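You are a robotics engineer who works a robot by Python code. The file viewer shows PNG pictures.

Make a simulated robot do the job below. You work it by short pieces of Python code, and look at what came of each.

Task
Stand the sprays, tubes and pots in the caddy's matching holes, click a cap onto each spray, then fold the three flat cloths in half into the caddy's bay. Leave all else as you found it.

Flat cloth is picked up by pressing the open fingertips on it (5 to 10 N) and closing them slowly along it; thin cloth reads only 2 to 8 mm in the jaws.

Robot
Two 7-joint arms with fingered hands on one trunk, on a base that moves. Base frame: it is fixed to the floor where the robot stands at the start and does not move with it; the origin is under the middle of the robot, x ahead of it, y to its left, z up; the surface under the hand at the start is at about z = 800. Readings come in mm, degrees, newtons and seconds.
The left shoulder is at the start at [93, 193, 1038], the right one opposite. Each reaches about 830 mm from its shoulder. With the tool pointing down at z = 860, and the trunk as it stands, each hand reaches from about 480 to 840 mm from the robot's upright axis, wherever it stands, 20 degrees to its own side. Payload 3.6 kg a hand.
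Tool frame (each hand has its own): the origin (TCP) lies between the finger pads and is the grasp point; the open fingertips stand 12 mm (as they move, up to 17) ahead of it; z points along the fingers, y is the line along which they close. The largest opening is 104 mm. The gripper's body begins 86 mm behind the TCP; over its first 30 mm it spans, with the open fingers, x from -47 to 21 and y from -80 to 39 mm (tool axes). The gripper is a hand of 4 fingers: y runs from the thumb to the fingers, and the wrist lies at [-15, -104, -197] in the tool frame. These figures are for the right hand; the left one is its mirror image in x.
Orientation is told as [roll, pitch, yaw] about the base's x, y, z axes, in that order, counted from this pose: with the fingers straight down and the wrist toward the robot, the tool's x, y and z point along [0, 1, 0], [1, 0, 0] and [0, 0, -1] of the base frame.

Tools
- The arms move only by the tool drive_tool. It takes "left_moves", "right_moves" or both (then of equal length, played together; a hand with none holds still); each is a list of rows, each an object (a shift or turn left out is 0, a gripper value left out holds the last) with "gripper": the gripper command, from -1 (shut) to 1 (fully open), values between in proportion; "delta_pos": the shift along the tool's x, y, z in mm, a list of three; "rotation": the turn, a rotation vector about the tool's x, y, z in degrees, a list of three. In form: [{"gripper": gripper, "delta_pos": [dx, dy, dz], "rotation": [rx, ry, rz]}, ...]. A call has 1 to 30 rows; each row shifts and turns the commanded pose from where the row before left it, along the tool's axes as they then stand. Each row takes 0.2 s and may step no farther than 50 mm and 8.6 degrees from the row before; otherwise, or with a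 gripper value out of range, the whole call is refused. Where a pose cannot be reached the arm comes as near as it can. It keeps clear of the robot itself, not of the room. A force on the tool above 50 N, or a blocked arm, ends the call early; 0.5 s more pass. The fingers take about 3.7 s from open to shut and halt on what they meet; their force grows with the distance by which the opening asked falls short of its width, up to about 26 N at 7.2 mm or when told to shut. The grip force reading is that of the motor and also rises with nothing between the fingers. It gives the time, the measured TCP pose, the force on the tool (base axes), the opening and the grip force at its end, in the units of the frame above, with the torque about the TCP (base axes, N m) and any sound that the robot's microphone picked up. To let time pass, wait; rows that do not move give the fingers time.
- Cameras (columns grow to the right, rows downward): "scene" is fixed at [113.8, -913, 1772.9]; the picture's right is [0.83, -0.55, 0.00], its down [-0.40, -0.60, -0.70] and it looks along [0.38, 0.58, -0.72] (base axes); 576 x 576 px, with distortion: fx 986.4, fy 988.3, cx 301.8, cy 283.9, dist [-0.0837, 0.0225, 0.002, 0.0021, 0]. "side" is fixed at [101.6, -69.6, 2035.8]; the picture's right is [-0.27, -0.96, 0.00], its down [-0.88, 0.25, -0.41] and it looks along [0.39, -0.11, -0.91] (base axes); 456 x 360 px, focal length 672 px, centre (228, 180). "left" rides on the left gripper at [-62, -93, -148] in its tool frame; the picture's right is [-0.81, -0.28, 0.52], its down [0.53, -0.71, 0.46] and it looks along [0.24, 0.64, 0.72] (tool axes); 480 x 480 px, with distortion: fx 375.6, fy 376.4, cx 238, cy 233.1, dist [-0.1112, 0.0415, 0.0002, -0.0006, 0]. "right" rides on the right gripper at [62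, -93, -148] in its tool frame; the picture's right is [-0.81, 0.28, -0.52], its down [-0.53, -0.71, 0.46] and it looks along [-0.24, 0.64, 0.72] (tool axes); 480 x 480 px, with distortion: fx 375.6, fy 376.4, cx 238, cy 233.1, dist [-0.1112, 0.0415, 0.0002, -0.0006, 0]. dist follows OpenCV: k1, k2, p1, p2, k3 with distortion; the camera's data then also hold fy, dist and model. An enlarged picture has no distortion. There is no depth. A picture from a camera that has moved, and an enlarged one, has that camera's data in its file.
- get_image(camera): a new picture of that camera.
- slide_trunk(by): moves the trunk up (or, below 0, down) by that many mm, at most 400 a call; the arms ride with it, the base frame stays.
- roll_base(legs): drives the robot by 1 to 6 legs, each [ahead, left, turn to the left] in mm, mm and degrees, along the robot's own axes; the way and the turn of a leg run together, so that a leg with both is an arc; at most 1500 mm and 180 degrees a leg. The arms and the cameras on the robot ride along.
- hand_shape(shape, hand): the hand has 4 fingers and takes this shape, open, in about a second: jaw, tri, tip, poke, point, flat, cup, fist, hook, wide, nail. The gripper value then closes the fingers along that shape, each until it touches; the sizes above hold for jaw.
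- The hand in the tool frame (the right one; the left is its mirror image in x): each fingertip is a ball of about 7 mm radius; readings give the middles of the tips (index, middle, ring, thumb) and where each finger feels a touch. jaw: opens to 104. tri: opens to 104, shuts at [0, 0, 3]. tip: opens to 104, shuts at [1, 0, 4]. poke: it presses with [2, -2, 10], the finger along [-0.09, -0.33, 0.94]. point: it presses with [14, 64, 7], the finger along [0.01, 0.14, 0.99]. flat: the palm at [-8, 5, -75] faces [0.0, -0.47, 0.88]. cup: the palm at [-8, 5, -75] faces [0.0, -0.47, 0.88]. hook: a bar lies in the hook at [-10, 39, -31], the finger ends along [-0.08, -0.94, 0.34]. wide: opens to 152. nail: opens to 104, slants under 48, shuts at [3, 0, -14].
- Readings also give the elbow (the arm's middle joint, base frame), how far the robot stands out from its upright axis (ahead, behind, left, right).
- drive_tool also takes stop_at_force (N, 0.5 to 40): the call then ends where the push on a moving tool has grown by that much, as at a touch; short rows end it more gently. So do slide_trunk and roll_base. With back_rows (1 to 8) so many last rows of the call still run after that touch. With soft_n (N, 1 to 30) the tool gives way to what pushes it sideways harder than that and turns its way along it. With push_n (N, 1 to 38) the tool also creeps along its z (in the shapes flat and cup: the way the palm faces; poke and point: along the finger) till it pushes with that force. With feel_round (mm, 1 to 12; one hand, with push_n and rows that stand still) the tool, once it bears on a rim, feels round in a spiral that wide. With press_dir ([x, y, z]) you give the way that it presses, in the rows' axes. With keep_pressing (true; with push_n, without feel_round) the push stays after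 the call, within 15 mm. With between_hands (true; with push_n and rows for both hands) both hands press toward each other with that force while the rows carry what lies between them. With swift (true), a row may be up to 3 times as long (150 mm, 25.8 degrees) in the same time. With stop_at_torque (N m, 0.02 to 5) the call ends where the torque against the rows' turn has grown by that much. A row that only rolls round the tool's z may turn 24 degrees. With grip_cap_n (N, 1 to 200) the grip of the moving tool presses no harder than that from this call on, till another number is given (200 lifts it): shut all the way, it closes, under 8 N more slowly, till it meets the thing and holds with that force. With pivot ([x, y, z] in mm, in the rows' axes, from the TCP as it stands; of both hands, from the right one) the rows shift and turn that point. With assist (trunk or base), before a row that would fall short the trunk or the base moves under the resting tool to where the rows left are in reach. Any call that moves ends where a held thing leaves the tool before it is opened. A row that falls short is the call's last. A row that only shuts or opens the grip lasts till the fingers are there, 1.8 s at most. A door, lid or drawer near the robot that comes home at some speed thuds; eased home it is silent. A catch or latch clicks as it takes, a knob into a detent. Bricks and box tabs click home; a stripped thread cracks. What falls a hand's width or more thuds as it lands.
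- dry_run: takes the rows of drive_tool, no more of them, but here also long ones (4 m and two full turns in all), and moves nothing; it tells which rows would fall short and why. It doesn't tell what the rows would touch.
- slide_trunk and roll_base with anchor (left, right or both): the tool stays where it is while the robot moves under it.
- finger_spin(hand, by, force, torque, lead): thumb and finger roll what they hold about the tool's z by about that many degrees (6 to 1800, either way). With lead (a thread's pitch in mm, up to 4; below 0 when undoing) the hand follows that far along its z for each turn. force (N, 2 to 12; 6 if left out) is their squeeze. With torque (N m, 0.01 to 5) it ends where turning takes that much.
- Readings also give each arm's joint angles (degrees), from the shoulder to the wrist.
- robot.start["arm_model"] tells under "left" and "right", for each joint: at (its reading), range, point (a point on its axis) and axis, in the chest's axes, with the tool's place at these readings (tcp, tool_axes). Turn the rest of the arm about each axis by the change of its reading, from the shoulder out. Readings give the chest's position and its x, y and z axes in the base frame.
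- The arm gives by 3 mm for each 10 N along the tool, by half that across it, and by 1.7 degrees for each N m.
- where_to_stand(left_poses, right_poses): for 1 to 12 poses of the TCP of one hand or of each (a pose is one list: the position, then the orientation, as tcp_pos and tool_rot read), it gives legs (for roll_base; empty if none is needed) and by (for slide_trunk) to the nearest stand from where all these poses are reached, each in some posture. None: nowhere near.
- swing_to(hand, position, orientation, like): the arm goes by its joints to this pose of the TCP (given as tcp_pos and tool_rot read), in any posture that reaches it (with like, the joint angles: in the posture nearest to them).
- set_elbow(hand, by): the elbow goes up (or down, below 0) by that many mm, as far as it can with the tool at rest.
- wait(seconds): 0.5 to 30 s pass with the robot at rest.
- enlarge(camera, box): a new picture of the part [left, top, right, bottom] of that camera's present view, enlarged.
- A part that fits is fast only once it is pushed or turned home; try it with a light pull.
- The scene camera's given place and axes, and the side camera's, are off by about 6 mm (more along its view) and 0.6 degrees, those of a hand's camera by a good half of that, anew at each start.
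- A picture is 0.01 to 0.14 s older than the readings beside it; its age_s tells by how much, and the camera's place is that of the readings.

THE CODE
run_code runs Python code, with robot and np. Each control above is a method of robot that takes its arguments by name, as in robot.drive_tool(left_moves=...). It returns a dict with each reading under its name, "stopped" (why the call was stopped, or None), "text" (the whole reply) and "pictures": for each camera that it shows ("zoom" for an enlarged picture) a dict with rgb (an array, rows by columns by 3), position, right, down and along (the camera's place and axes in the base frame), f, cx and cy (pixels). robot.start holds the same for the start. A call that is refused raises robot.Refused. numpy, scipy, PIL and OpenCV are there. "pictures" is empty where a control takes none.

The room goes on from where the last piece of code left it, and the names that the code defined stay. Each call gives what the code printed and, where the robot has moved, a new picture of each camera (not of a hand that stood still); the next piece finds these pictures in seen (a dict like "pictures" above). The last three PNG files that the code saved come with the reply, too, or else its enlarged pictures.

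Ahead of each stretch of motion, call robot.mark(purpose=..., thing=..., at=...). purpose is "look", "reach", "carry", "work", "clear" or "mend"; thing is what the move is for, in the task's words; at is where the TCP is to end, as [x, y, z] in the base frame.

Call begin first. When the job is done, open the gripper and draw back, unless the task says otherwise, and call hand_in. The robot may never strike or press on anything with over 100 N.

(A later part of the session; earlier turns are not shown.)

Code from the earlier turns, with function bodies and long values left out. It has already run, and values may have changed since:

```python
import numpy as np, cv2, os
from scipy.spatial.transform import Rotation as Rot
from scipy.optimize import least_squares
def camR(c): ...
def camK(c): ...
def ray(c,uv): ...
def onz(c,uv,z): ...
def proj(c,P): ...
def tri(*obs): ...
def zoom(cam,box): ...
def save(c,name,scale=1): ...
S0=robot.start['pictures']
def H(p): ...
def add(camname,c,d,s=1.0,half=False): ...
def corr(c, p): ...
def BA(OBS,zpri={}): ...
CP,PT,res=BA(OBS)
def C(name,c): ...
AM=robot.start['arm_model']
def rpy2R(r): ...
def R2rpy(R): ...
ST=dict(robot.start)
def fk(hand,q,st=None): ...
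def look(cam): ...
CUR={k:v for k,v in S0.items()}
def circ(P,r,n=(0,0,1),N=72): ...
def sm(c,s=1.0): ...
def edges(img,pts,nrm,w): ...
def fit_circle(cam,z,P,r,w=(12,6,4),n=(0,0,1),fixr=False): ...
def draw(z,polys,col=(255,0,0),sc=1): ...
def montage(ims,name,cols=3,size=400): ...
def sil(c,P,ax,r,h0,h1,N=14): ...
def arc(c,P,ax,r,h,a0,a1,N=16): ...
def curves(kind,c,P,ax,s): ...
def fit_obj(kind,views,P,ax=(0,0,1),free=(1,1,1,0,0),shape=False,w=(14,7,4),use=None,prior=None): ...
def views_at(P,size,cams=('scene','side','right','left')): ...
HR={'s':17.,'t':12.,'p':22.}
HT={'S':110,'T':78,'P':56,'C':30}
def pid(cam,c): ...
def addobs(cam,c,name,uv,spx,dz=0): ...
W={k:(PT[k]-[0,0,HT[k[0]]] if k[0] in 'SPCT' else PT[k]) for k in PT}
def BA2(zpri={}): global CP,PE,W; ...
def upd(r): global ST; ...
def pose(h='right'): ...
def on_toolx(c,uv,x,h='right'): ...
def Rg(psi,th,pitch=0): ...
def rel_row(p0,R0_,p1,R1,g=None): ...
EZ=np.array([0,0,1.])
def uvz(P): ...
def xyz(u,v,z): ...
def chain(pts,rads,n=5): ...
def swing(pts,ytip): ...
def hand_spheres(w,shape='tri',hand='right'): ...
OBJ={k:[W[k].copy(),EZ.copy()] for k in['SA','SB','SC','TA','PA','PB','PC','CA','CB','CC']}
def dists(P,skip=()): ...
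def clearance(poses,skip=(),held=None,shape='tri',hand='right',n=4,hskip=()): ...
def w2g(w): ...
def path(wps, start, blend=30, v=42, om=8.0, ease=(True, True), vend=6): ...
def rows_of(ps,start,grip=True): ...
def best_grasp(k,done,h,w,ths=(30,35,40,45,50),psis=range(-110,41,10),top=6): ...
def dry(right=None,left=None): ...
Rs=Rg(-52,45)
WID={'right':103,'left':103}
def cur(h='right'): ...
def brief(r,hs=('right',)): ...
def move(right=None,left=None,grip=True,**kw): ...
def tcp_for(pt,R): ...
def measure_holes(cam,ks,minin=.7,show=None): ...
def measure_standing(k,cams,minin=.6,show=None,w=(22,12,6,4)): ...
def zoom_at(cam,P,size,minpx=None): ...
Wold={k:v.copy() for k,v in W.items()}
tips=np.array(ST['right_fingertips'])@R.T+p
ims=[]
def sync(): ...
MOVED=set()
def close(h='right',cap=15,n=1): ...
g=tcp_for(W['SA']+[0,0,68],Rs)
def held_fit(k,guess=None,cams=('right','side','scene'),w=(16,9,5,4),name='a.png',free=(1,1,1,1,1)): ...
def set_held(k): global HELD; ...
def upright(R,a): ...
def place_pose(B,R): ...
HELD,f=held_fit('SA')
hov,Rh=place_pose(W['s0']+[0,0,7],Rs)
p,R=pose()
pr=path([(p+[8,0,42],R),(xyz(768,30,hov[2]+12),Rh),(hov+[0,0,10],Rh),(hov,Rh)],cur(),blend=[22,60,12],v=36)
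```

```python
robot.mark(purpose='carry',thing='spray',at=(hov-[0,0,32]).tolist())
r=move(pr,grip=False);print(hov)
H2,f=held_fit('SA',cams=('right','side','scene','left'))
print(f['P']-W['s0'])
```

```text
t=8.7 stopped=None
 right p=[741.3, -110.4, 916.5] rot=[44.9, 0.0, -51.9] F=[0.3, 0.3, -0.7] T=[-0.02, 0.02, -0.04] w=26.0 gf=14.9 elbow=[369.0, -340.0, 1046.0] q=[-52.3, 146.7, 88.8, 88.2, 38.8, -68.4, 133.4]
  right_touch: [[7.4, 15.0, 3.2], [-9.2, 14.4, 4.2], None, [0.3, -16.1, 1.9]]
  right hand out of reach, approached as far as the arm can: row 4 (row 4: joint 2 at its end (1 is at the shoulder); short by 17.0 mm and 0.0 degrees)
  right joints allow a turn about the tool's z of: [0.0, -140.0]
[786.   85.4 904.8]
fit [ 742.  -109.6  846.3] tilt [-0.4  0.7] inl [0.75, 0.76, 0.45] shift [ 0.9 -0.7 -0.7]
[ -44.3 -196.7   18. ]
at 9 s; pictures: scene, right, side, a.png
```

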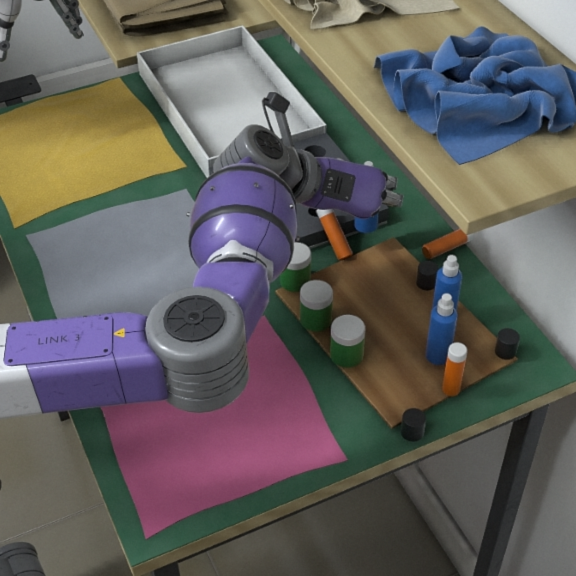

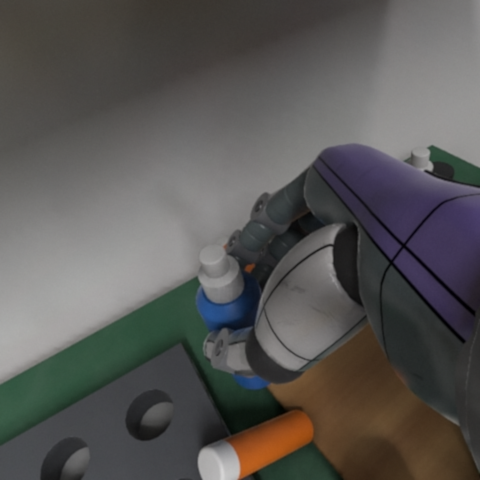

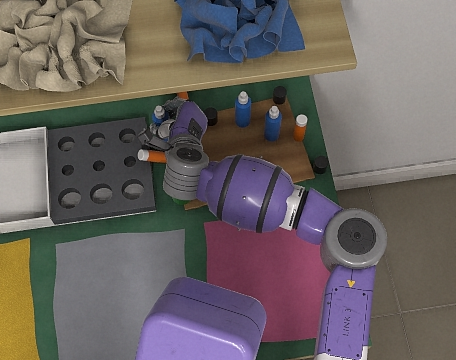

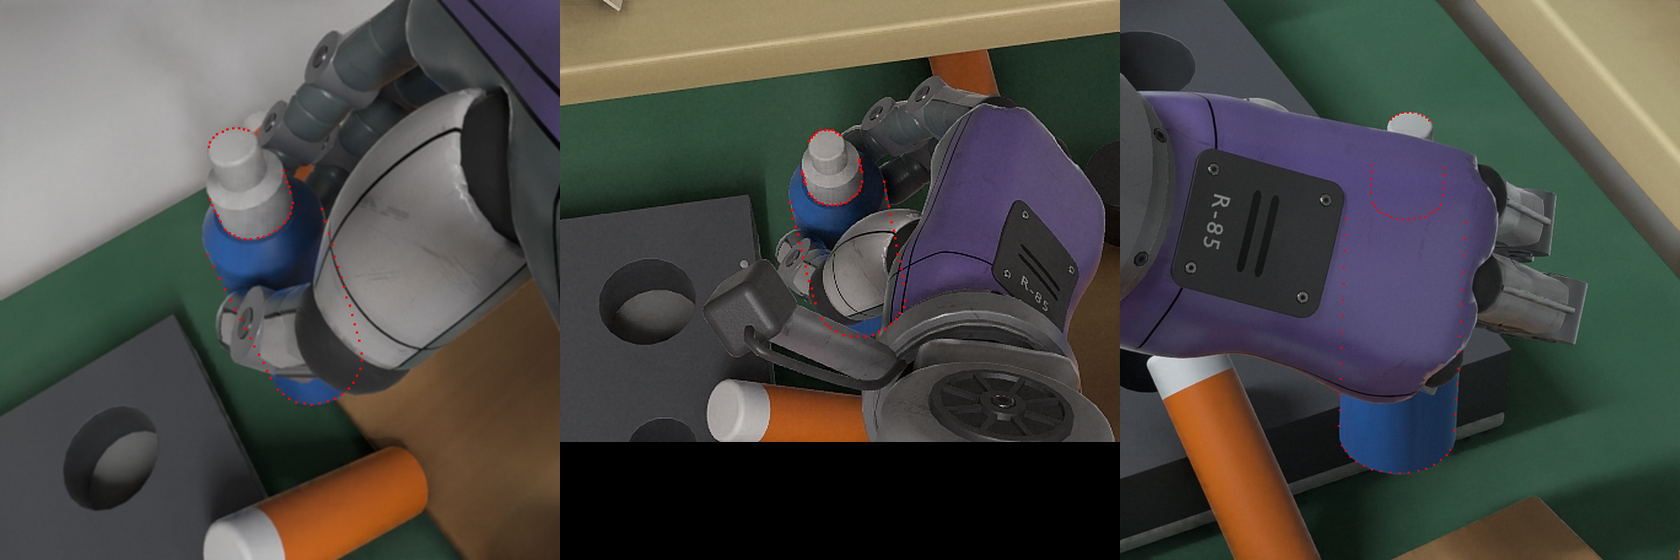

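```python
def ik(hand,p,R,q0,elbow=None,wq=.02):
    rg=np.array(AM[hand]['range'],float);q0=np.clip(np.array(q0,float),rg[:,0]+.6,rg[:,1]-.6)
    def f(q):
        P,Q,pts,_=fk(hand,q);r=np.r_[P-p,np.degrees(Rot.from_matrix(Q@R.T).as_rotvec())*3,(q-q0)*wq]
        return r if elbow is None else np.r_[r,(pts[3][2]-elbow)*.1]
    s=least_squares(f,q0,bounds=(rg[:,0]+.5,rg[:,1]-.5));return s.x,np.linalg.norm(s.fun[:6]),fk(hand,s.x)[2][3]
q=np.array(ST['right_joint angles']);print(ST['chest position'],ST['chest axes'],fk('right',q)[0],pose()[0])
def flip(q): return np.array([q[0]+180,180-q[1],q[2]-180,*q[3:]])
print('hover A',ik('right',hov,Rh,flip(q),1040))
for T in([600,-300,1000],[560,-340,1000],[520,-360,1010],[490,-360,1020],[460,-360,1020]):
    T=np.array(T,float)
    for ez in(1060,1100):
        qb,e,el=ik('right',T,Rs,[-30,120,60,110,40,-60,150],ez);qa,e2,el2=ik('right',T,Rs,[100,60,-90,110,40,-60,150],1010)
        tr=np.array([fk('right',qb+(qa-qb)*t)[0] for t in np.linspace(0,1,21)])-T
        print(T,qb,round(e,1),qa,round(e2,1),'dev',tr.min(0),tr.max(0))
```

```text
[76.6, 0.1, 1050.1] [[0.8097, -0.0001, -0.5869], [0.0, 1.0, -0.0001], [0.5869, 0.0001, 0.8097]] [ 741.6 -110.5  917.1] [ 741.3 -110.4  916.5]
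hover A (array([126.5,  -5.8, -92.9,  45.7,  39.8, -64.6, 132.9]), np.float64(0.02146607595674986), array([ 400.2, -131.9, 1039.9]))
[ 600. -300. 1000.] [-42.8 104.8  95.  118.7  55.  -69.  116.2] 0.0 [104.1  70.7 -46.2 118.7  51.1 -78.1 109.1] 0.0 dev [ -50.7 -138.3  -21.4] [ 0.   0.  17.3]
[ 600. -300. 1000.] [-14.4 106.4  62.4 118.7  57.2 -62.2 121.3] 0.0 [104.1  70.7 -46.2 118.7  51.1 -78.1 109.1] 0.0 dev [ -43.1 -124.1  -21.3] [ 0.   0.  10.4]
[ 560. -340. 1000.] [-19.4  94.4  72.2 123.1  59.5 -64.9 111.3] 0.0 [ 81.3  80.1 -22.5 123.1  56.7 -74.1 105.2] 0.0 dev [-16.  -43.5  -5.3] [0.  0.  2.4]
[ 560. -340. 1000.] [ 26.3 100.1  21.9 123.1  61.1 -57.8 115.9] 0.1 [ 81.3  80.1 -22.5 123.1  56.7 -74.1 105.2] 0.0 dev [-10.8 -32.1  -4.2] [0.  0.  0.7]
[ 520. -360. 1010.] [-60.7  85.7 117.7 127.5  64.5 -65.8 106.1] 0.0 [ 169.5   94.1 -110.3  127.5   63.7  -69.1  104.3] 0.3 dev [-0.4 -1.1 -3.7] [ 9.9 28.   6.7]
[ 520. -360. 1010.] [-65.5  85.5 122.2 127.5  64.6 -65.3 106.3] 0.1 [ 169.5   94.1 -110.3  127.5   63.7  -69.1  104.3] 0.3 dev [-0.4 -1.  -4.5] [10.1 28.9  6.4]
[ 490. -360. 1020.] [-60.7  80.6 120.6 131.7  68.6 -66.3 105.5] 0.0 [ 169.5   98.4 -104.9  131.7   66.8  -73.7  102.2] 0.1 dev [-0.3 -1.1 -7.1] [19.7 57.6 12.4]
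[ 490. -360. 1020.] [-65.5  80.  124.9 131.7  68.8 -65.2 105.9] 0.1 [ 169.5   98.4 -104.9  131.7   66.8  -73.7  102.2] 0.1 dev [-0.2 -0.9 -8.7] [20.1 59.3 11.9]
[ 460. -360. 1020.] [-58.7  74.5 120.1 136.2  71.7 -65.1 104.9] 0.0 [160.8 103.1 -93.4 136.2  69.7 -75.  101.2] 0.0 dev [-0.  -0.  -9.1] [29.3 91.1 15.9]
[ 460. -360. 1020.] [-65.5  73.3 125.5 136.2  72.1 -62.8 105.7] 0.1 [160.8 103.1 -93.4 136.2  69.7 -75.  101.2] 0.0 dev [ -0.1  -0.  -11.9] [30.  94.6 14.7]
at 9 s; pictures: none, as the robot has not moved
```

```python
p,R=pose();T=np.array([555,-340,1000.])
pr=path([(p+[-10,-15,40],Rs),(T,Rs)],cur(),blend=30)
print(clearance(pr,skip=('SA',),held=HELD,n=5))
def dryp(right=None,left=None):
    rows={h+'_moves':rows_of(ps,cur(h),False) for h,ps in(('right',right),('left',left)) if ps}
    n=max(len(v) for v in rows.values())
    for h in rows: rows[h]=(rows[h]+[{'delta_pos':[0,0,0]}]*(n-len(rows[h])))[:30]
    t=robot.dry_run(**rows)['text'].split('\n')[0];print(t);return t.startswith('every row')
if dryp(pr):
    robot.mark(purpose='mend',thing='spray',at=T.tolist())
    r=move(pr,grip=False)
    q=np.array(ST['right_joint angles']);T2=np.array([590,-305,995.])
    qa,e,el=ik('right',T2,Rs,[110,70,-55,120,55,-74,105],1025);print(qa,e,el)
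    tr=np.array([fk('right',q+(qa-q)*t)[0] for t in np.linspace(0,1,11)]);print(tr)
```

```text
[(27, 'shelf', 'cam'), (30, 'held-TB', ''), (41, 'held-caddy', ''), (50, 'held-PB', ''), (51, 'held-PC', '')]
every row is in reach
t=11.2 stopped=None
 right p=[553.8, -339.0, 998.4] rot=[45.4, -0.1, -52.1] F=[0.1, 0.4, -0.5] T=[-0.03, 0.04, -0.06] w=26.0 gf=15.0 elbow=[136.0, -503.0, 1052.0] q=[-39.0, 93.0, 92.4, 124.7, 58.6, -66.1, 111.2]
  right_touch: [[6.7, 15.4, 2.1], [-9.0, 15.4, 3.9], None, [-0.4, -16.0, 3.4]]
  right joints allow a turn about the tool's z of: [90.0, -50.0]
[109.   74.9 -53.6 120.7  52.6 -74.6 111.6] 0.0019865152097372483 [ 197.1 -487.7 1025. ]
[[ 553.8 -339.8  998. ]
 [ 549.4 -361.1  998.7]
 [ 545.3 -378.7  996.6]
 [ 542.9 -390.3  992.1]
 [ 543.2 -394.5  986.2]
 [ 547.  -391.   980.5]
 [ 553.8 -380.3  976.5]
 [ 562.8 -363.8  975.5]
 [ 572.6 -343.7  978.4]
 [ 582.  -323.1  985. ]
 [ 590.  -305.   995. ]]
at 11 s; pictures: scene, right, side
```

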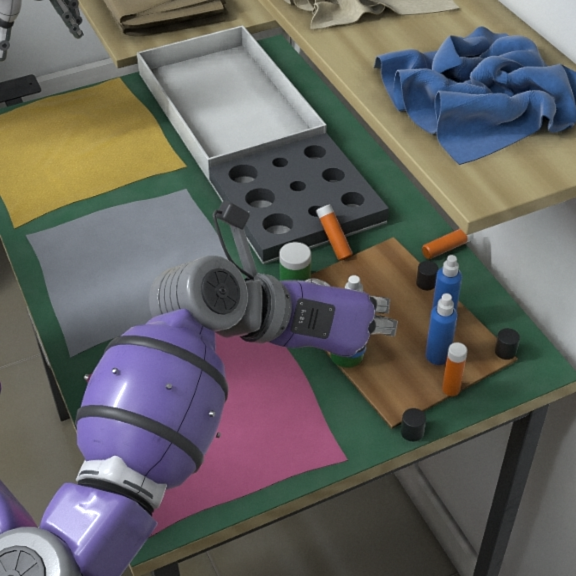

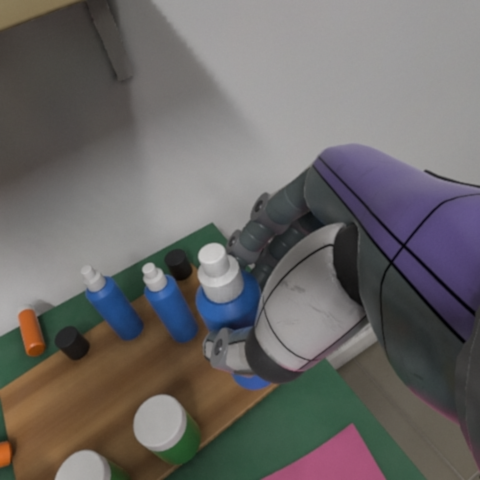

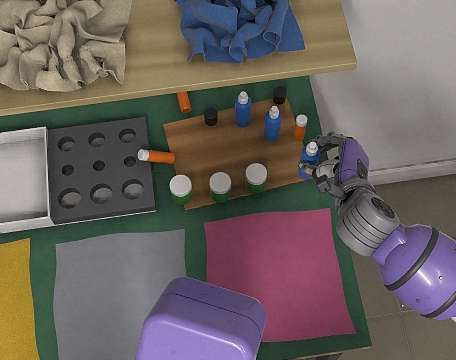

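```python
ims=[]
for k in('SB','SC','CA','PC'): measure_standing(k,['right'],show=ims)
BA2({'CC':(800,1.5)});sync()
print('bracket',[uvz(tri((C('right',S0['right']),a_),(C('right',CUR['right']),b_))[0]) for a_,b_ in[((360,47),(123,79))]])
r=upd(robot.swing_to(hand='right',position=T2.tolist(),orientation=R2rpy(Rs).tolist(),like=qa.tolist()));brief(r)
hov,Rh=place_pose(W['s0']+[0,0,7],Rs)
pr=path([(np.array([690,-170,955.]),Rh),(xyz(768,20,hov[2]+20),Rh),(hov+[0,0,12],Rh),(hov,Rh)],cur(),blend=[80,60,12],v=42)
print(len(pr),clearance(pr,skip=('SA',),held=HELD,n=6));dryp(pr)
```

```text
SB right [0.93] [0.1 1.5 0. ]
SC right [0.99] [-0.7  1.5  0.9]
CA right [0.92] [ 1.7  1.9 -1.4]
PC right [0.97] [-0.1  1.2  0.2]
scene [ 3.21  1.06 -1.9  -0.19  0.49  0.38] +- [1.62 1.29 1.48 0.06 0.07 0.06]
side [ 1.82 -2.19 -8.82  0.05  0.4  -0.08] +- [1.64 1.62 1.78 0.07 0.07 0.08]
left [-0.53 -1.3   5.51 -0.03 -0.07  0.22] +- [1.04 1.02 1.43 0.1  0.09 0.09]
right [ 0.76 -0.62 -7.87 -0.25 -0.23 -0.07] +- [0.68 0.63 1.47 0.07 0.07 0.08]
rms 0.3787197135484636 sd point [1.34 0.94 1.17] big []
bracket [array([1010. , -316.8,  995.8])]
t=15.9 stopped=None
 right p=[589.6, -305.3, 994.9] rot=[44.8, 0.1, -52.0] F=[0.1, 0.4, -0.4] T=[-0.03, 0.04, -0.05] w=26.0 gf=15.3 elbow=[185.0, -491.0, 1066.0] q=[-37.5, 102.5, 88.3, 120.6, 55.2, -67.5, 117.0]
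  right_touch: [[6.3, 15.3, 3.2], [-9.0, 15.6, 3.7], None, [-0.4, -16.4, 3.1]]
14 [(9, 'held-caddy', ''), (14, 'held-bayR', ''), (26, 'held-TB', ''), (27, 'shelf', 'cam'), (31, 'held-bayF', ''), (37, 'held-table', '')]
right hand would fall short: row 8, 9, 10, 11, 12, 13 (row 8: joint 2 at its end (1 is at the shoulder); short by 30.0 mm and 0.0 degrees; another posture of the arm reaches the last pose; with assist the robot looks for a place from which the rows are in reach)
at 16 s; pictures: scene, right, side, 138_zoom.png, 139_zoom.png, 140_zoom.png
```

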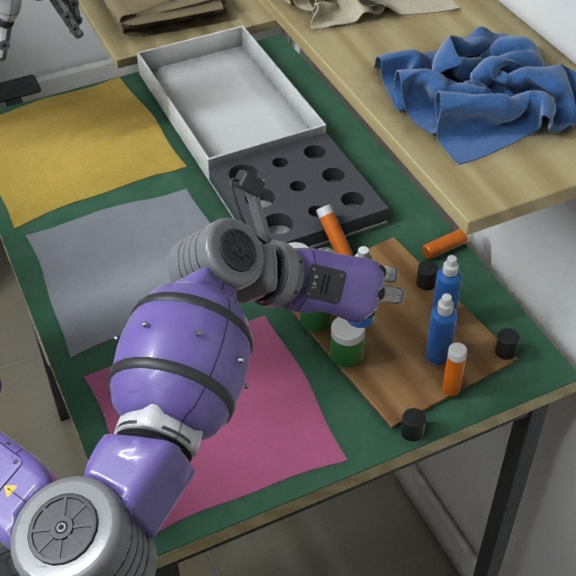

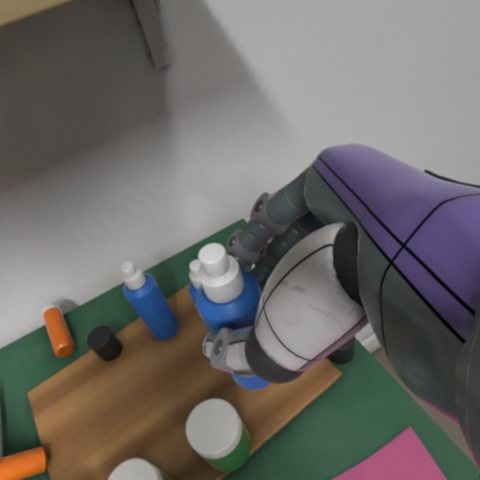

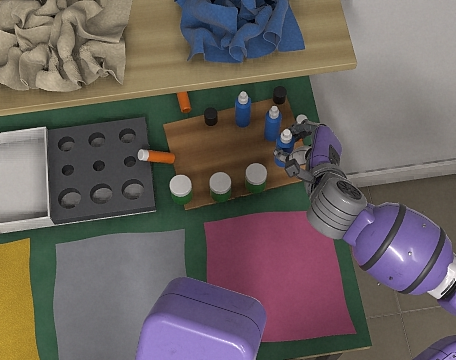

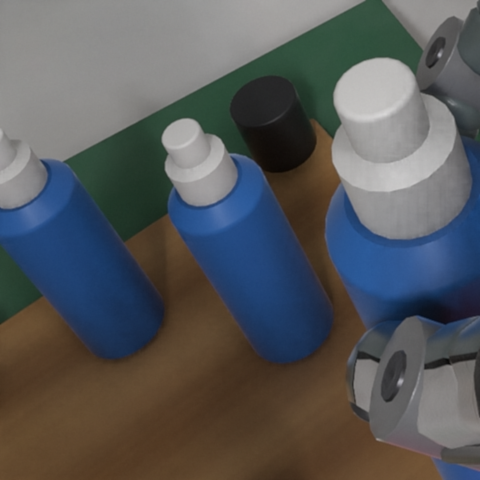

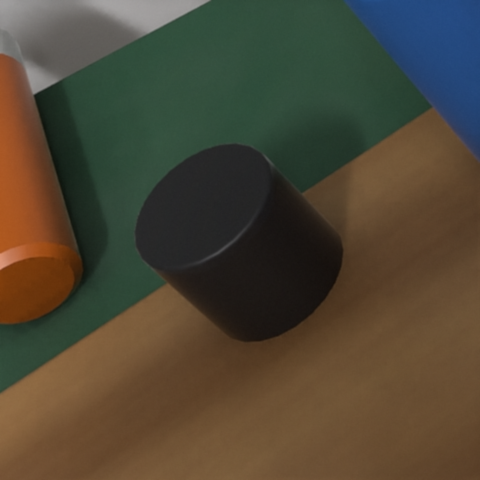

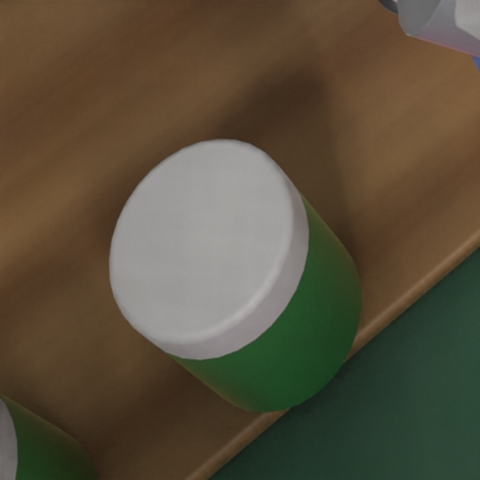

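```python
import io,contextlib
def dryq(ps,h='right'):
    return robot.dry_run(**{h+'_moves':rows_of(ps,cur(h),False)[:30]})['text'].split('\n')[0]
cands=[]
for T in([520,-330,980],[500,-300,960],[480,-300,950],[480,-340,980],[460,-260,950],[450,-300,1000],[440,-200,960],[480,-200,950],[520,-200,960]):
    T=np.array(T,float)
    pr=path([(T,Rs),(np.array([620,-130,960.]),Rh),(xyz(768,60,hov[2]+22),Rh),(hov+[0,0,12],Rh),(hov,Rh)],cur(),blend=[25,80,60,12],v=42)
    print(T,len(pr),dryq(pr)[:150])
```

```text
[ 520. -330.  980.] 17 right hand would fall short: row 11, 12, 13, 14, 15, 16 (row 11: joint 2 at its end (1 is at the shoulder); short by 30.0 mm and 0.0 degrees; another 
[ 500. -300.  960.] 17 right hand would fall short: row 11, 12, 13, 14, 15, 16, 17 (row 11: joint 2 at its end (1 is at the shoulder); short by 27.0 mm and 0.0 degrees; anot
[ 480. -300.  950.] 18 every row is in reach
[ 480. -340.  980.] 18 right hand would fall short: row 12, 13, 14, 15, 16, 17, 18 (row 12: joint 2 at its end (1 is at the shoulder); short by 20.0 mm and 0.0 degrees; anot
[ 460. -260.  950.] 18 right hand would fall short: row 4, 12, 13, 14, 15, 16, 17, 18 (row 4: joint 4 at its end (1 is at the shoulder); short by 20.0 mm and 0.0 degrees; an
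[ 450. -300. 1000.] 19 right hand would fall short: row 5 (row 5: joint 4 at its end (1 is at the shoulder); short by 33.0 mm and 0.0 degrees; another posture of the arm rea
[ 440. -200.  960.] 19 right hand would fall short: row 4, 5, 13, 14, 15, 16, 17, 18 (row 4: joint 4 at its end (1 is at the shoulder); short by 14.0 mm and 0.0 degrees; ano
[ 480. -200.  950.] 17 right hand would fall short: row 4, 5, 12, 13, 14, 15, 16, 17 (row 4: joint 4 at its end (1 is at the shoulder); short by 10.0 mm and 0.0 degrees; ano
[ 520. -200.  960.] 16 right hand would fall short: row 10, 11, 12, 13, 14, 15, 16 (row 10: joint 2 at its end (1 is at the shoulder); short by 28.0 mm and 0.0 degrees; anot
at 16 s; pictures: scene, side
```

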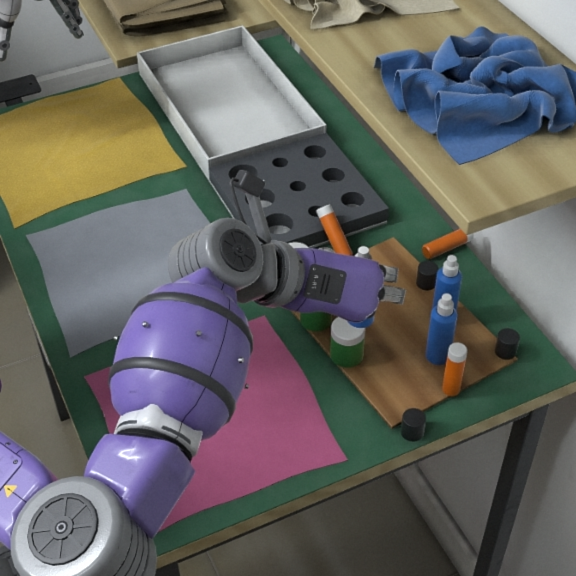

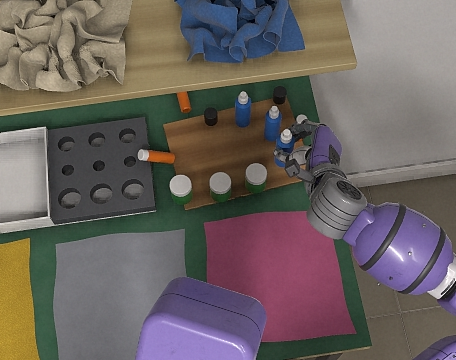

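```python
T=np.array([482,-302,950.])
pr=path([(T,Rs)],cur());print(clearance(pr,skip=('SA',),held=HELD,n=3))
robot.mark(purpose='mend',thing='spray',at=T.tolist())
r=move(pr,grip=False)
def carry1(): return path([(np.array([620,-130,962.]),Rh),(xyz(768,60,hov[2]+24),Rh),(hov+[0,0,12],Rh),(hov,Rh)],cur(),blend=[80,60,12],v=42)
pr=carry1();print(dryq(pr));print(clearance(pr,skip=('SA',),held=HELD,n=6))
```

```text
[(58, 'held-PC', ''), (81, 'held-table', ''), (94, 'shelf', 'palm')]
t=17.4 stopped=None
 right p=[482.9, -302.0, 949.6] rot=[44.9, 0.0, -52.1] F=[0.2, 0.1, -1.0] T=[0.0, -0.02, -0.01] w=26.0 gf=15.2 elbow=[90.0, -506.0, 1036.0] q=[-36.9, 84.1, 83.8, 143.8, 49.7, -68.8, 122.5]
  right_touch: [[6.6, 15.1, 3.1], [-9.1, 14.2, 4.1], None, [-0.3, -15.5, 2.8]]
  right joints allow a turn about the tool's z of: [70.0, 0.0]
every row is in reach
[(9, 'held-TB', ''), (9, 'held-caddy', ''), (14, 'held-bayR', ''), (23, 'held-PA', ''), (26, 'shelf', 'cam'), (27, 'held-PB', '')]
at 17 s; pictures: scene, right, side
```

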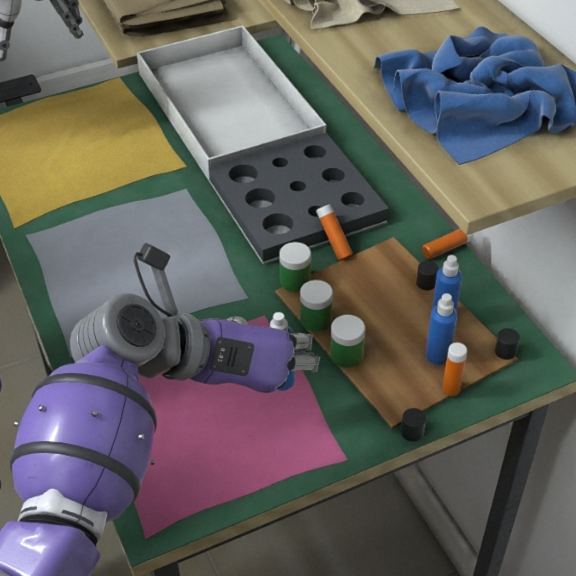

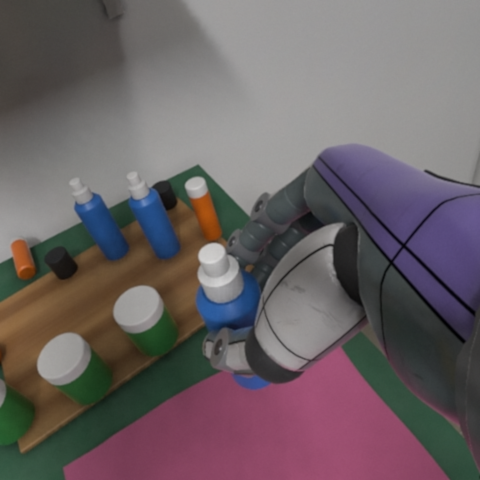

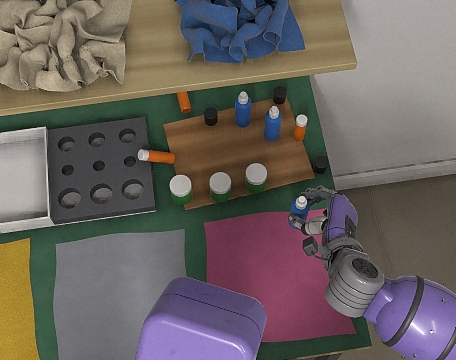

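```python
r=upd(robot.set_elbow(hand='right',by=-70));brief(r)
pr=path([(np.array([620,-60,962.]),Rh),(hov+[-22,-14,28],Rh),(hov+[0,0,12],Rh),(hov,Rh)],cur(),blend=[90,40,10],v=42)
print(clearance(pr,skip=('SA',),held=HELD,n=6))
if dryp(pr):
    robot.mark(purpose='carry',thing='spray',at=(hov-[0,0,32]).tolist())
    r=move(pr,grip=False);print(hov)
    H2,f=held_fit('SA',cams=('right','side','scene','left'))
    print(f['P']-W['s0'])
```

```text
t=19.6 stopped=None
 right p=[483.4, -302.1, 950.1] rot=[45.3, -0.2, -52.0] F=[-0.2, -0.1, -0.6] T=[0.02, -0.01, 0.02] w=26.3 gf=15.0 elbow=[107.0, -497.0, 965.0] q=[27.0, 74.5, 26.6, 143.9, 48.6, -79.5, 112.5]
  right_touch: [[7.1, 15.1, 3.7], [-8.8, 14.7, 4.4], None, [-0.9, -15.6, 2.8]]
[(9, 'held-caddy', ''), (14, 'held-bayR', ''), (28, 'held-PA', ''), (30, 'shelf', 'cam'), (31, 'held-PB', ''), (31, 'held-bayF', '')]
every row is in reach
t=23.5 stopped=None
 right p=[785.0, 85.5, 905.4] rot=[45.4, -0.3, -52.0] F=[0.2, -0.1, -0.7] T=[0.01, 0.01, 0.0] w=26.6 gf=15.5 elbow=[396.0, -125.0, 999.0] q=[116.1, -7.5, -68.7, 45.8, 18.3, -70.0, 122.6]
  right_touch: [[6.8, 13.8, 2.2], [-8.9, 14.9, 3.7], None, [0.2, -15.8, 3.6]]
  right joints allow a turn about the tool's z of: [20.0, -130.0]
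[785.8  85.6 905.6]
fit [786.8  86.9 837.3] tilt [-2.1  0.7] inl [0.61, 0.61, 0.42] shift [ 1.3 -0.2  1.5]
[ 0.6 -0.5  8.2]
at 23 s; pictures: scene, right, side, a.png
```

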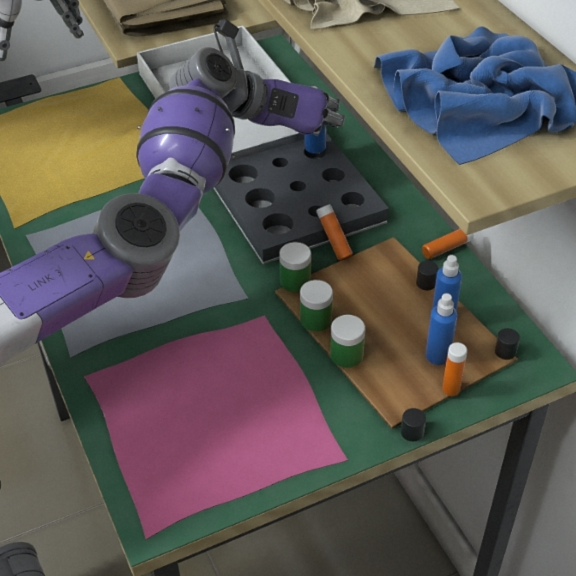

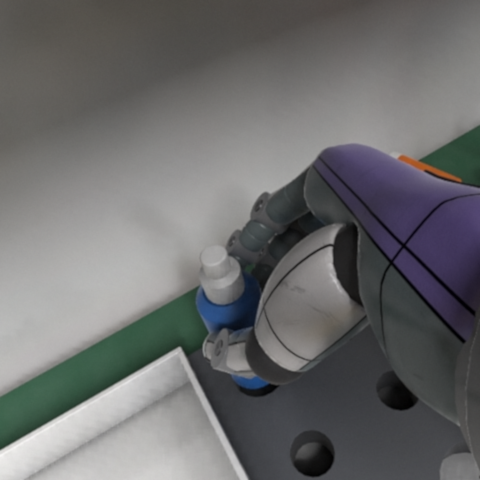

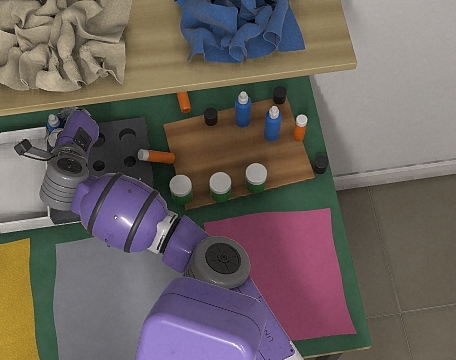

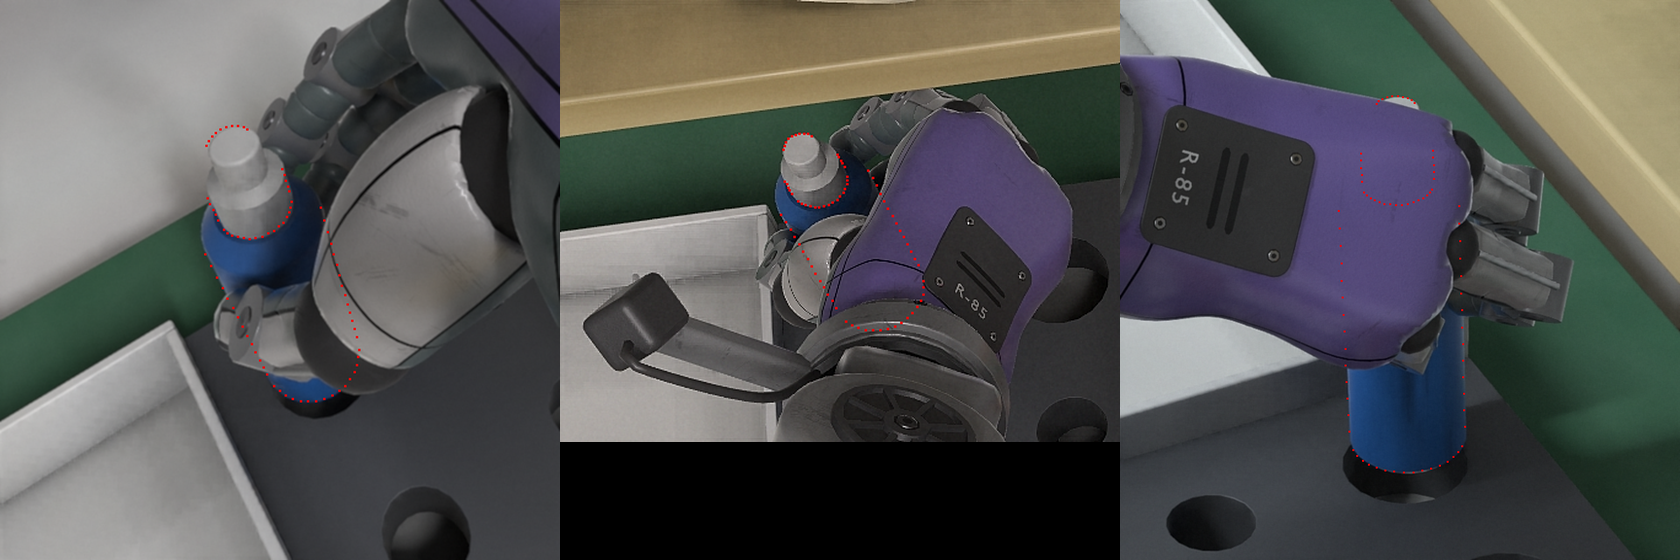

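```python
def C(name,c):
    p=CP[name]
    if name in('left','right'): p=p+PE.get(pid(name,c),0)
    return corr(c,p)
ims=[]
measure_holes('right',['t0','s1'],show=ims);BA2({'CC':(800,1.5)});sync()
def held_fit(k,guess=None,cams=('right','side','scene'),w=(16,9,5,4),name='a.png',free=(1,1,1,1,1),hole=None,foot=('scene','left')):
    p,R=pose();b,a=guess or HELD[1:];b=R@b+p;a=R@a;h=HT[k[0]]
    v=views_at(b+a*h/2,h+40,cams)
    if hole: v+=views_at(b,70,foot)
    f=fit_obj(k[0],v,b,a,free=free,w=w)
    print('fit',f['P'],'tilt',np.degrees(f['ax'][:2]),'inl',f['inl'],'shift',f['P']-b)
    ims=f['ims']
    if hole:
        ims=[draw(im,[proj(C(n,z),circ(W[hole],HR[hole[0]]))],(0,255,0)) for im,(n,z) in zip(ims,v)]
        print('foot-hole',np.round(f['P']-W[hole],2).tolist())
    if name: montage(ims,name,min(len(v),3),520)
    return (k[0],R.T@(f['P']-p),R.T@f['ax']),f
H2,f=held_fit('SA',H2[1:],hole='s0')
```

```text
t0 right 0.82 [-0.2 -0.9  0.2]
s1 right 0.14 [ 0.1 -0.2  0.1]
scene [ 3.05  0.96 -1.67 -0.18  0.49  0.36] +- [1.54 1.28 1.45 0.05 0.06 0.05]
side [ 1.7  -2.21 -8.25  0.05  0.39 -0.09] +- [1.62 1.61 1.69 0.07 0.06 0.06]
left [-0.32 -1.45  5.47 -0.03 -0.09  0.21] +- [1.   0.98 1.41 0.1  0.09 0.09]
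right [ 0.78 -0.57 -7.91 -0.24 -0.24 -0.09] +- [0.68 0.62 1.47 0.07 0.07 0.07]
rms 0.38057543916343034 sd point [1.21 0.85 1.17] big []
fit [786.9  87.  836.7] tilt [-2.   0.6] inl [0.69, 0.6, 0.41, 0.34, 0.29] shift [ 0.1  0.1 -0.7]
foot-hole [1.02, 0.08, 7.47]
at 23 s; pictures: a.png
```

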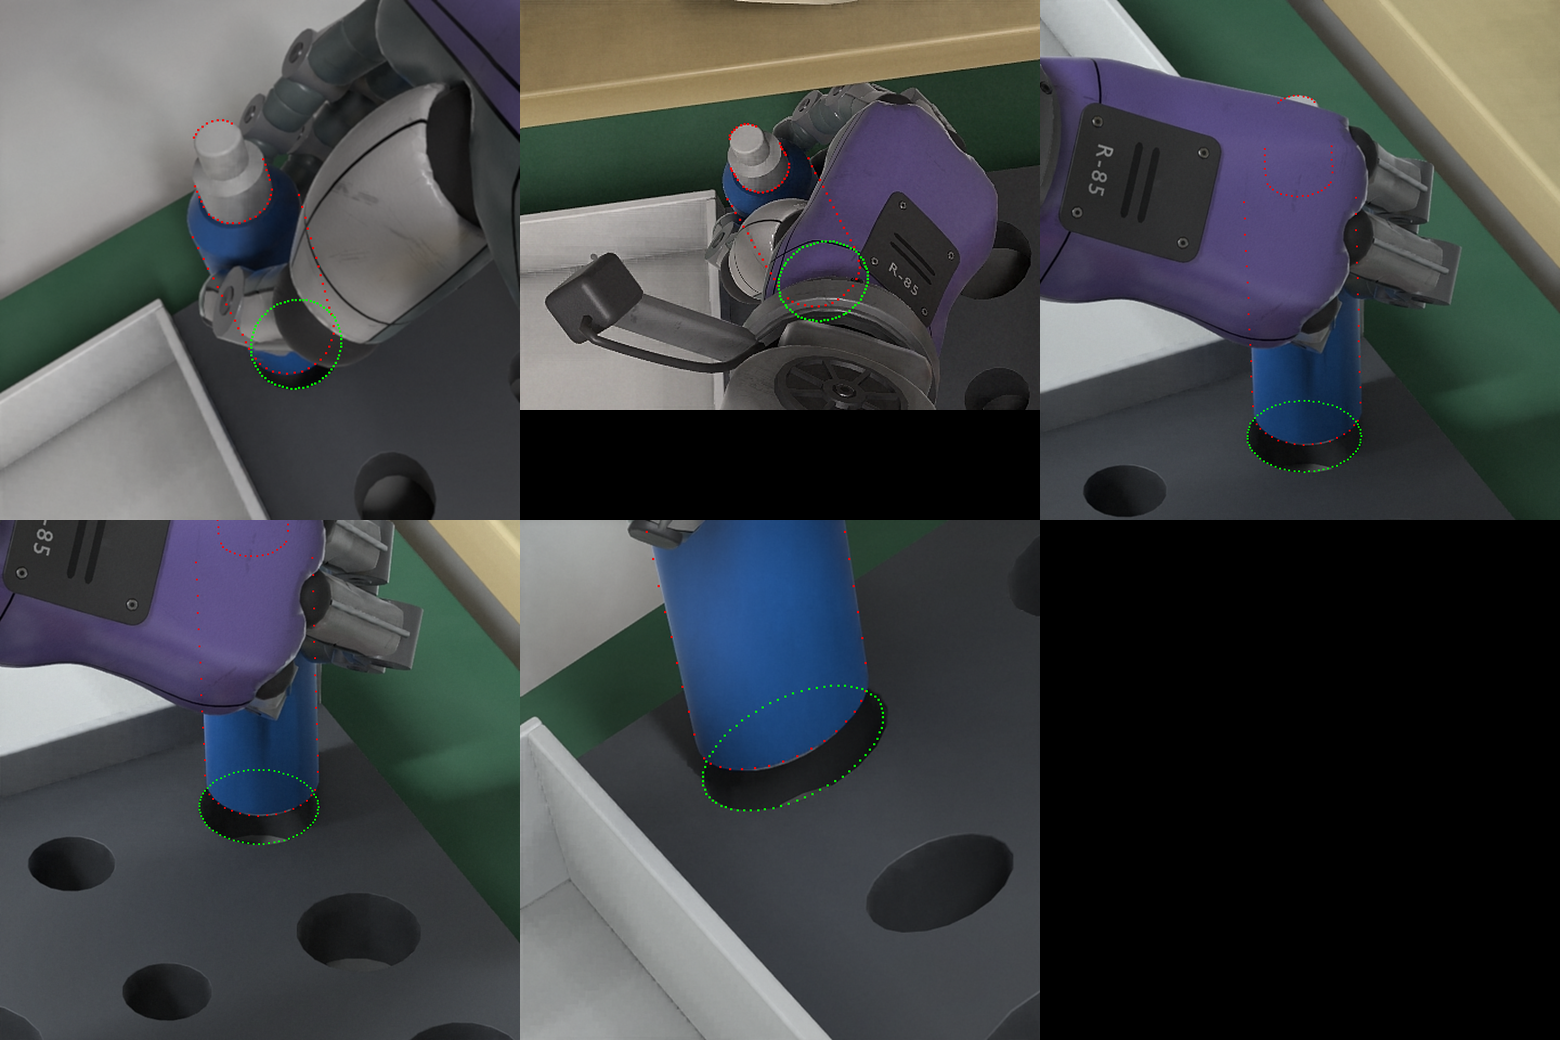

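```python
HELD=H2
def insert(hole,zend=801.5,force=4):
    p,R=pose();zf=(R@HELD[1]+p)[2]
    a,Ra=place_pose([*W[hole][:2],min(zf-1.5,W[hole][2]+3.5)],R);b,_=place_pose([*W[hole][:2],zend],R)
    n=int(np.ceil((a[2]-b[2])/4.8))
    ps=[(a,Ra,WID['right'])]+[(a+(b-a)*t,Ra,WID['right']) for t in np.linspace(0,1,n+1)[1:]]
    r=move(ps,grip=False,stop_at_force=force);p,R=pose();print('foot now',R@HELD[1]+p-[*W[hole][:2],0]);return r
r=insert('s0')
```

```text
t=25.9 stopped=stopped in row 8 (right hand): the force on the tool changed by as much as was asked; the commanded pose now lies on the row's line, as far along as the tool got
 right p=[786.8, 85.1, 874.1] rot=[44.3, 1.5, -52.0] F=[0.2, 0.2, 0.8] T=[-0.03, 0.01, -0.04] w=26.3 gf=15.1 elbow=[397.0, -125.0, 1009.0] q=[119.7, -7.1, -83.1, 42.3, 31.1, -64.6, 128.5]
  right_touch: [[7.1, 14.2, 1.4], [-7.4, 14.5, 3.8], None, [1.2, -16.0, 3.1]]
  right joints allow a turn about the tool's z of: [10.0, -120.0]
  stopped in row 8 (right hand): the force on the tool changed by as much as was asked; the commanded pose now lies on the row's line, as far along as the tool got
foot now [  0.5   0.6 805.4]
at 26 s; pictures: scene, right, side
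```

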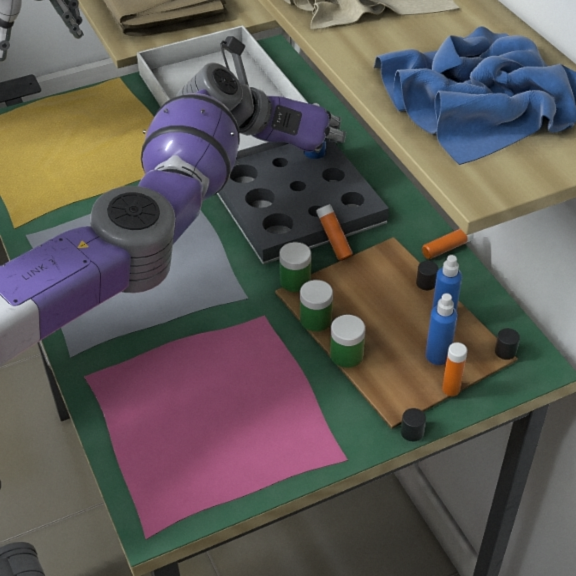

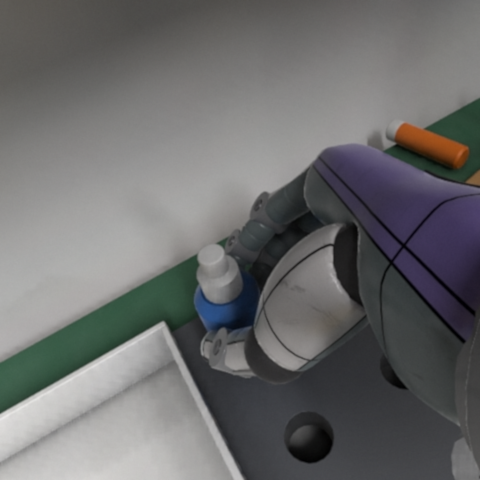

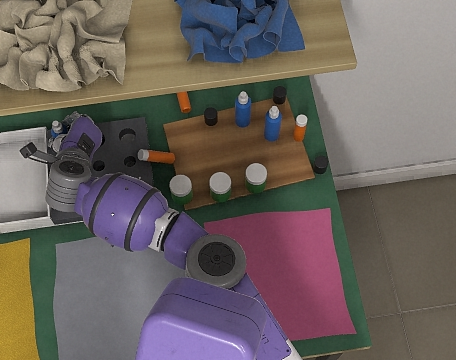

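```python
def release(w,h='right'):
    r=upd(robot.drive_tool(**{h+'_moves':[{'gripper':w2g(w)}]}));WID[h]=w;print('open',r[h+'_gripper_width'],r[h+'_ft_force']);return r
def placed(k,hole): OBJ[k]=[np.array([*W[hole][:2],805.]),EZ.copy()];MOVED.add(k)
placed('SA','s0')
Rt=Rg(-38,45);g=tcp_for(W['TA']+[0,0,65],Rt);pre=g-Rt[:,2]*40
p,R=pose()
robot.mark(purpose='clear',thing='spray',at=(p-R[:,2]*55).tolist())
release(48)
pr=path([(p-R[:,2]*70,R,48),(np.array([620,-200,950.]),Rg(-45,45),46),(pre-Rt[:,2]*50+[-15,0,0],Rt,44),(pre,Rt,44)],cur(),blend=[40,100,45],v=46)
print(len(pr),clearance(pr[2:],n=5))
if dryp(pr):
    robot.mark(purpose='reach',thing='tube',at=g.tolist())
    r=move(pr);print(pre)
    ims=[]
    for k in('TA','SC','SB'): measure_standing(k,['right'],show=ims)
    f=fit_obj('S',views_at(OBJ['SA'][0]+[0,0,60],150,('scene','side','left')),OBJ['SA'][0],free=(1,1,1,1,1),use=[0,1,3,4,5,6]);print('SA',f['P']-W['s0'],f['P'][2],np.degrees(f['ax'][:2]),f['inl'])
    montage(ims+f['ims'],'a.png',3,400)
```

```text
open 48.2 [0.0, 0.3, 0.3]
16 [(26, 'TA', 'index'), (44, 'shelf', 'cam'), (47, 'SC', 'index'), (57, 'SA', 'thumb'), (57, 'TB', 'middle')]
every row is in reach
t=30.9 stopped=None
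 right p=[663.5, -400.4, 900.3] rot=[45.1, 0.3, -38.3] F=[0.2, 0.0, 0.1] T=[0.0, 0.03, 0.01] w=44.2 gf=0.0 elbow=[201.0, -486.0, 1023.0] q=[113.3, 74.6, -76.2, 87.1, 77.0, -36.7, 71.0]
  right joints allow a turn about the tool's z of: [100.0, -10.0]
[ 664.  -400.9  900.8]
TA right [0.66] [-0.6  0.5  0.9]
SC right [1.0] [-0.6  0.4  0.9]
SB right [0.66] [-0.3  0.5  0.5]
SA [  0.5   0.6 -23.7] 805.5638904802853 [0.4 0.3] [0.81, 0.94, 0.22]
at 31 s; pictures: scene, right, side, a.png
```

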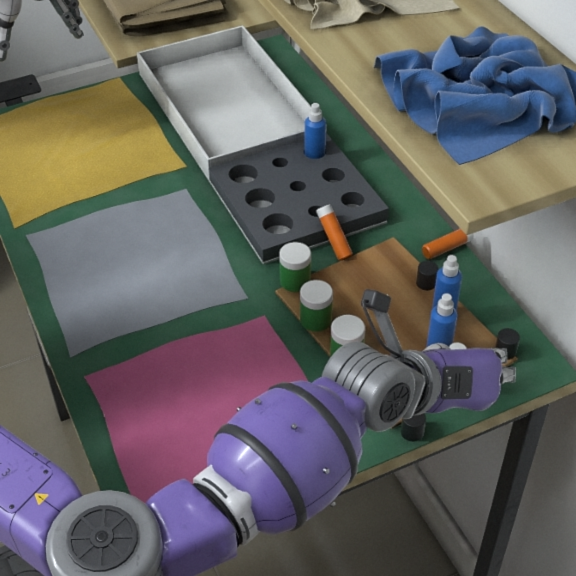

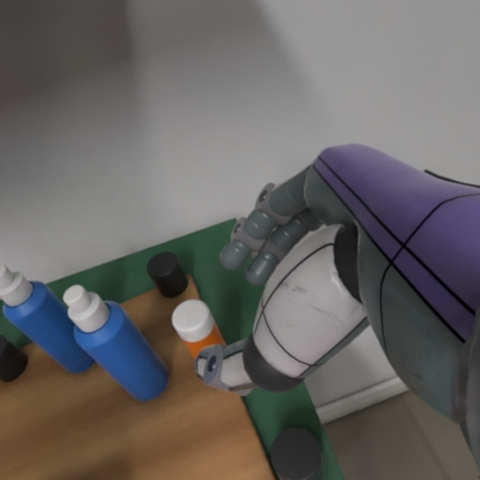

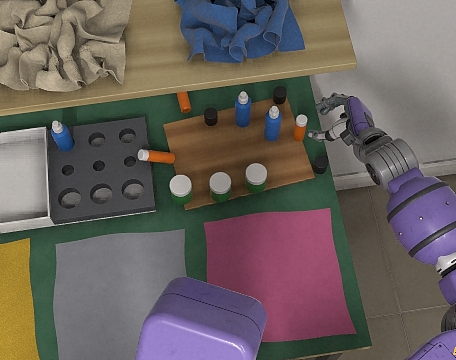

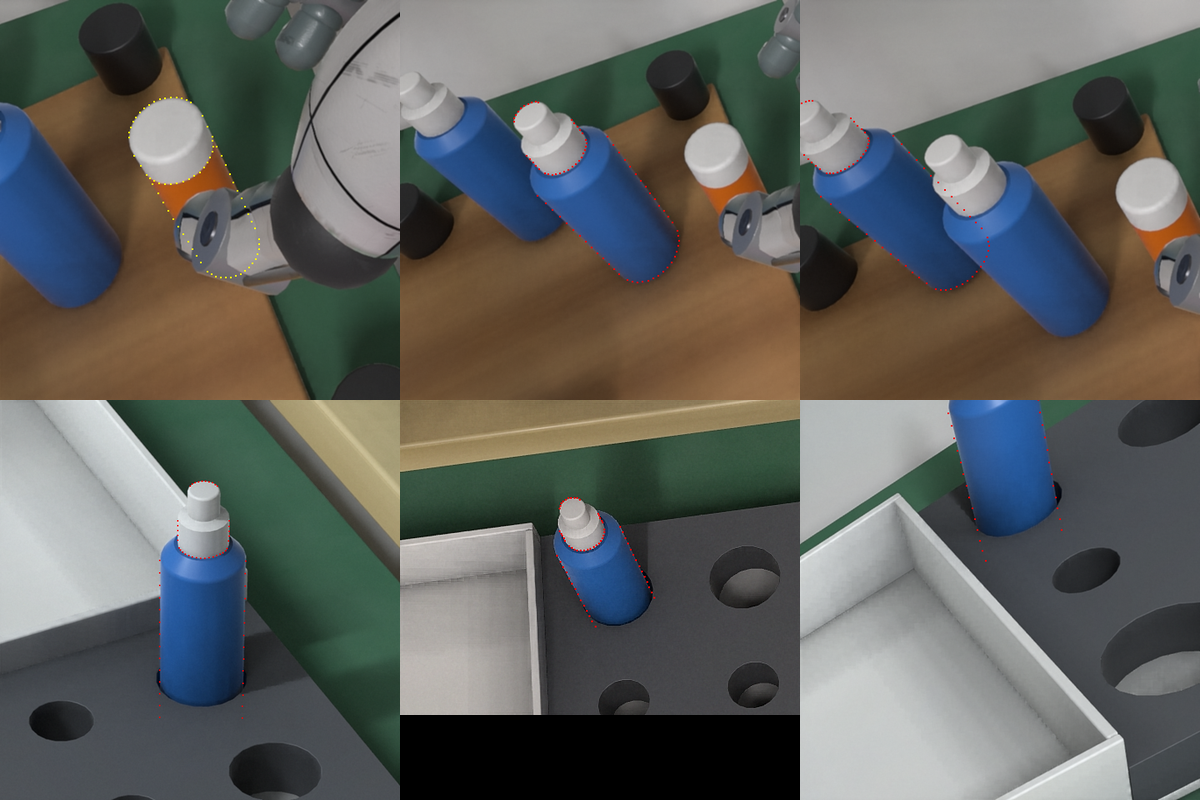

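```python
BA2({'CC':(800,1.5)});sync()
CT=np.array([-.2,0,3.])
def grasp(k,pt,R,wopen,cap=13,cams=('right','side','scene')):
    global HELD
    g=tcp_for(pt,R);pr=path([(g,R,wopen)],cur(),v=20)
    r=move(pr);print('aim',g)
    if r['stopped']: return
    close(cap=cap);set_held(k);HELD,f=held_fit(k,cams=cams)
grasp('TA',W['TA']+[0,0,65],Rt,34)
```

```text
scene [ 2.9   0.66 -1.46 -0.17  0.49  0.36] +- [1.5  1.22 1.41 0.05 0.05 0.05]
side [ 1.91 -2.37 -8.12  0.06  0.39 -0.09] +- [1.6  1.6  1.66 0.07 0.06 0.06]
left [-0.28 -1.54  5.21 -0.02 -0.09  0.21] +- [0.99 0.97 1.35 0.1  0.09 0.08]
right [ 1.01 -0.6  -8.   -0.24 -0.24 -0.08] +- [0.64 0.6  1.4  0.06 0.06 0.07]
rms 0.37769101873486455 sd point [1.14 0.82 1.11] big []
t=32.1 stopped=None
 right p=[681.1, -378.4, 873.4] rot=[45.2, -0.1, -37.7] F=[0.2, -0.2, 0.2] T=[0.01, 0.04, 0.03] w=32.2 gf=0.1 elbow=[220.0, -477.0, 1012.0] q=[110.6, 70.5, -76.9, 85.5, 71.5, -33.6, 75.5]
  right joints allow a turn about the tool's z of: [90.0, -10.0]
aim [ 681.4 -378.3  873.1]
t=33.6 stopped=None
 right p=[680.9, -378.5, 873.3] rot=[45.1, -0.2, -37.7] F=[0.1, -0.2, 0.3] T=[0.01, 0.04, 0.04] w=17.1 gf=13.2 elbow=[220.0, -477.0, 1012.0] q=[110.6, 70.5, -76.9, 85.6, 71.4, -33.6, 75.5]
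  left_mean force: [0.03, -0.24, -0.1]
  right_mean force: [0.2, -0.15, 0.22]
  right_touch: [[8.2, 11.7, 2.6], [-7.6, 11.1, 5.2], None, [1.3, -10.3, 2.7]]
  right joints allow a turn about the tool's z of: [90.0, -10.0]
[[9.6, 15.1, 4.7], [-8.9, 15.1, 2.2], [-25.1, -5.9, -60.5], [-0.9, -15.4, 3.3]]
fit [ 683.2 -374.7  806. ] tilt [-1.2 -1.6] inl [0.5, 0.79, 0.22] shift [0.6 2.  0.1]
at 34 s; pictures: scene, right, side, a.png
```

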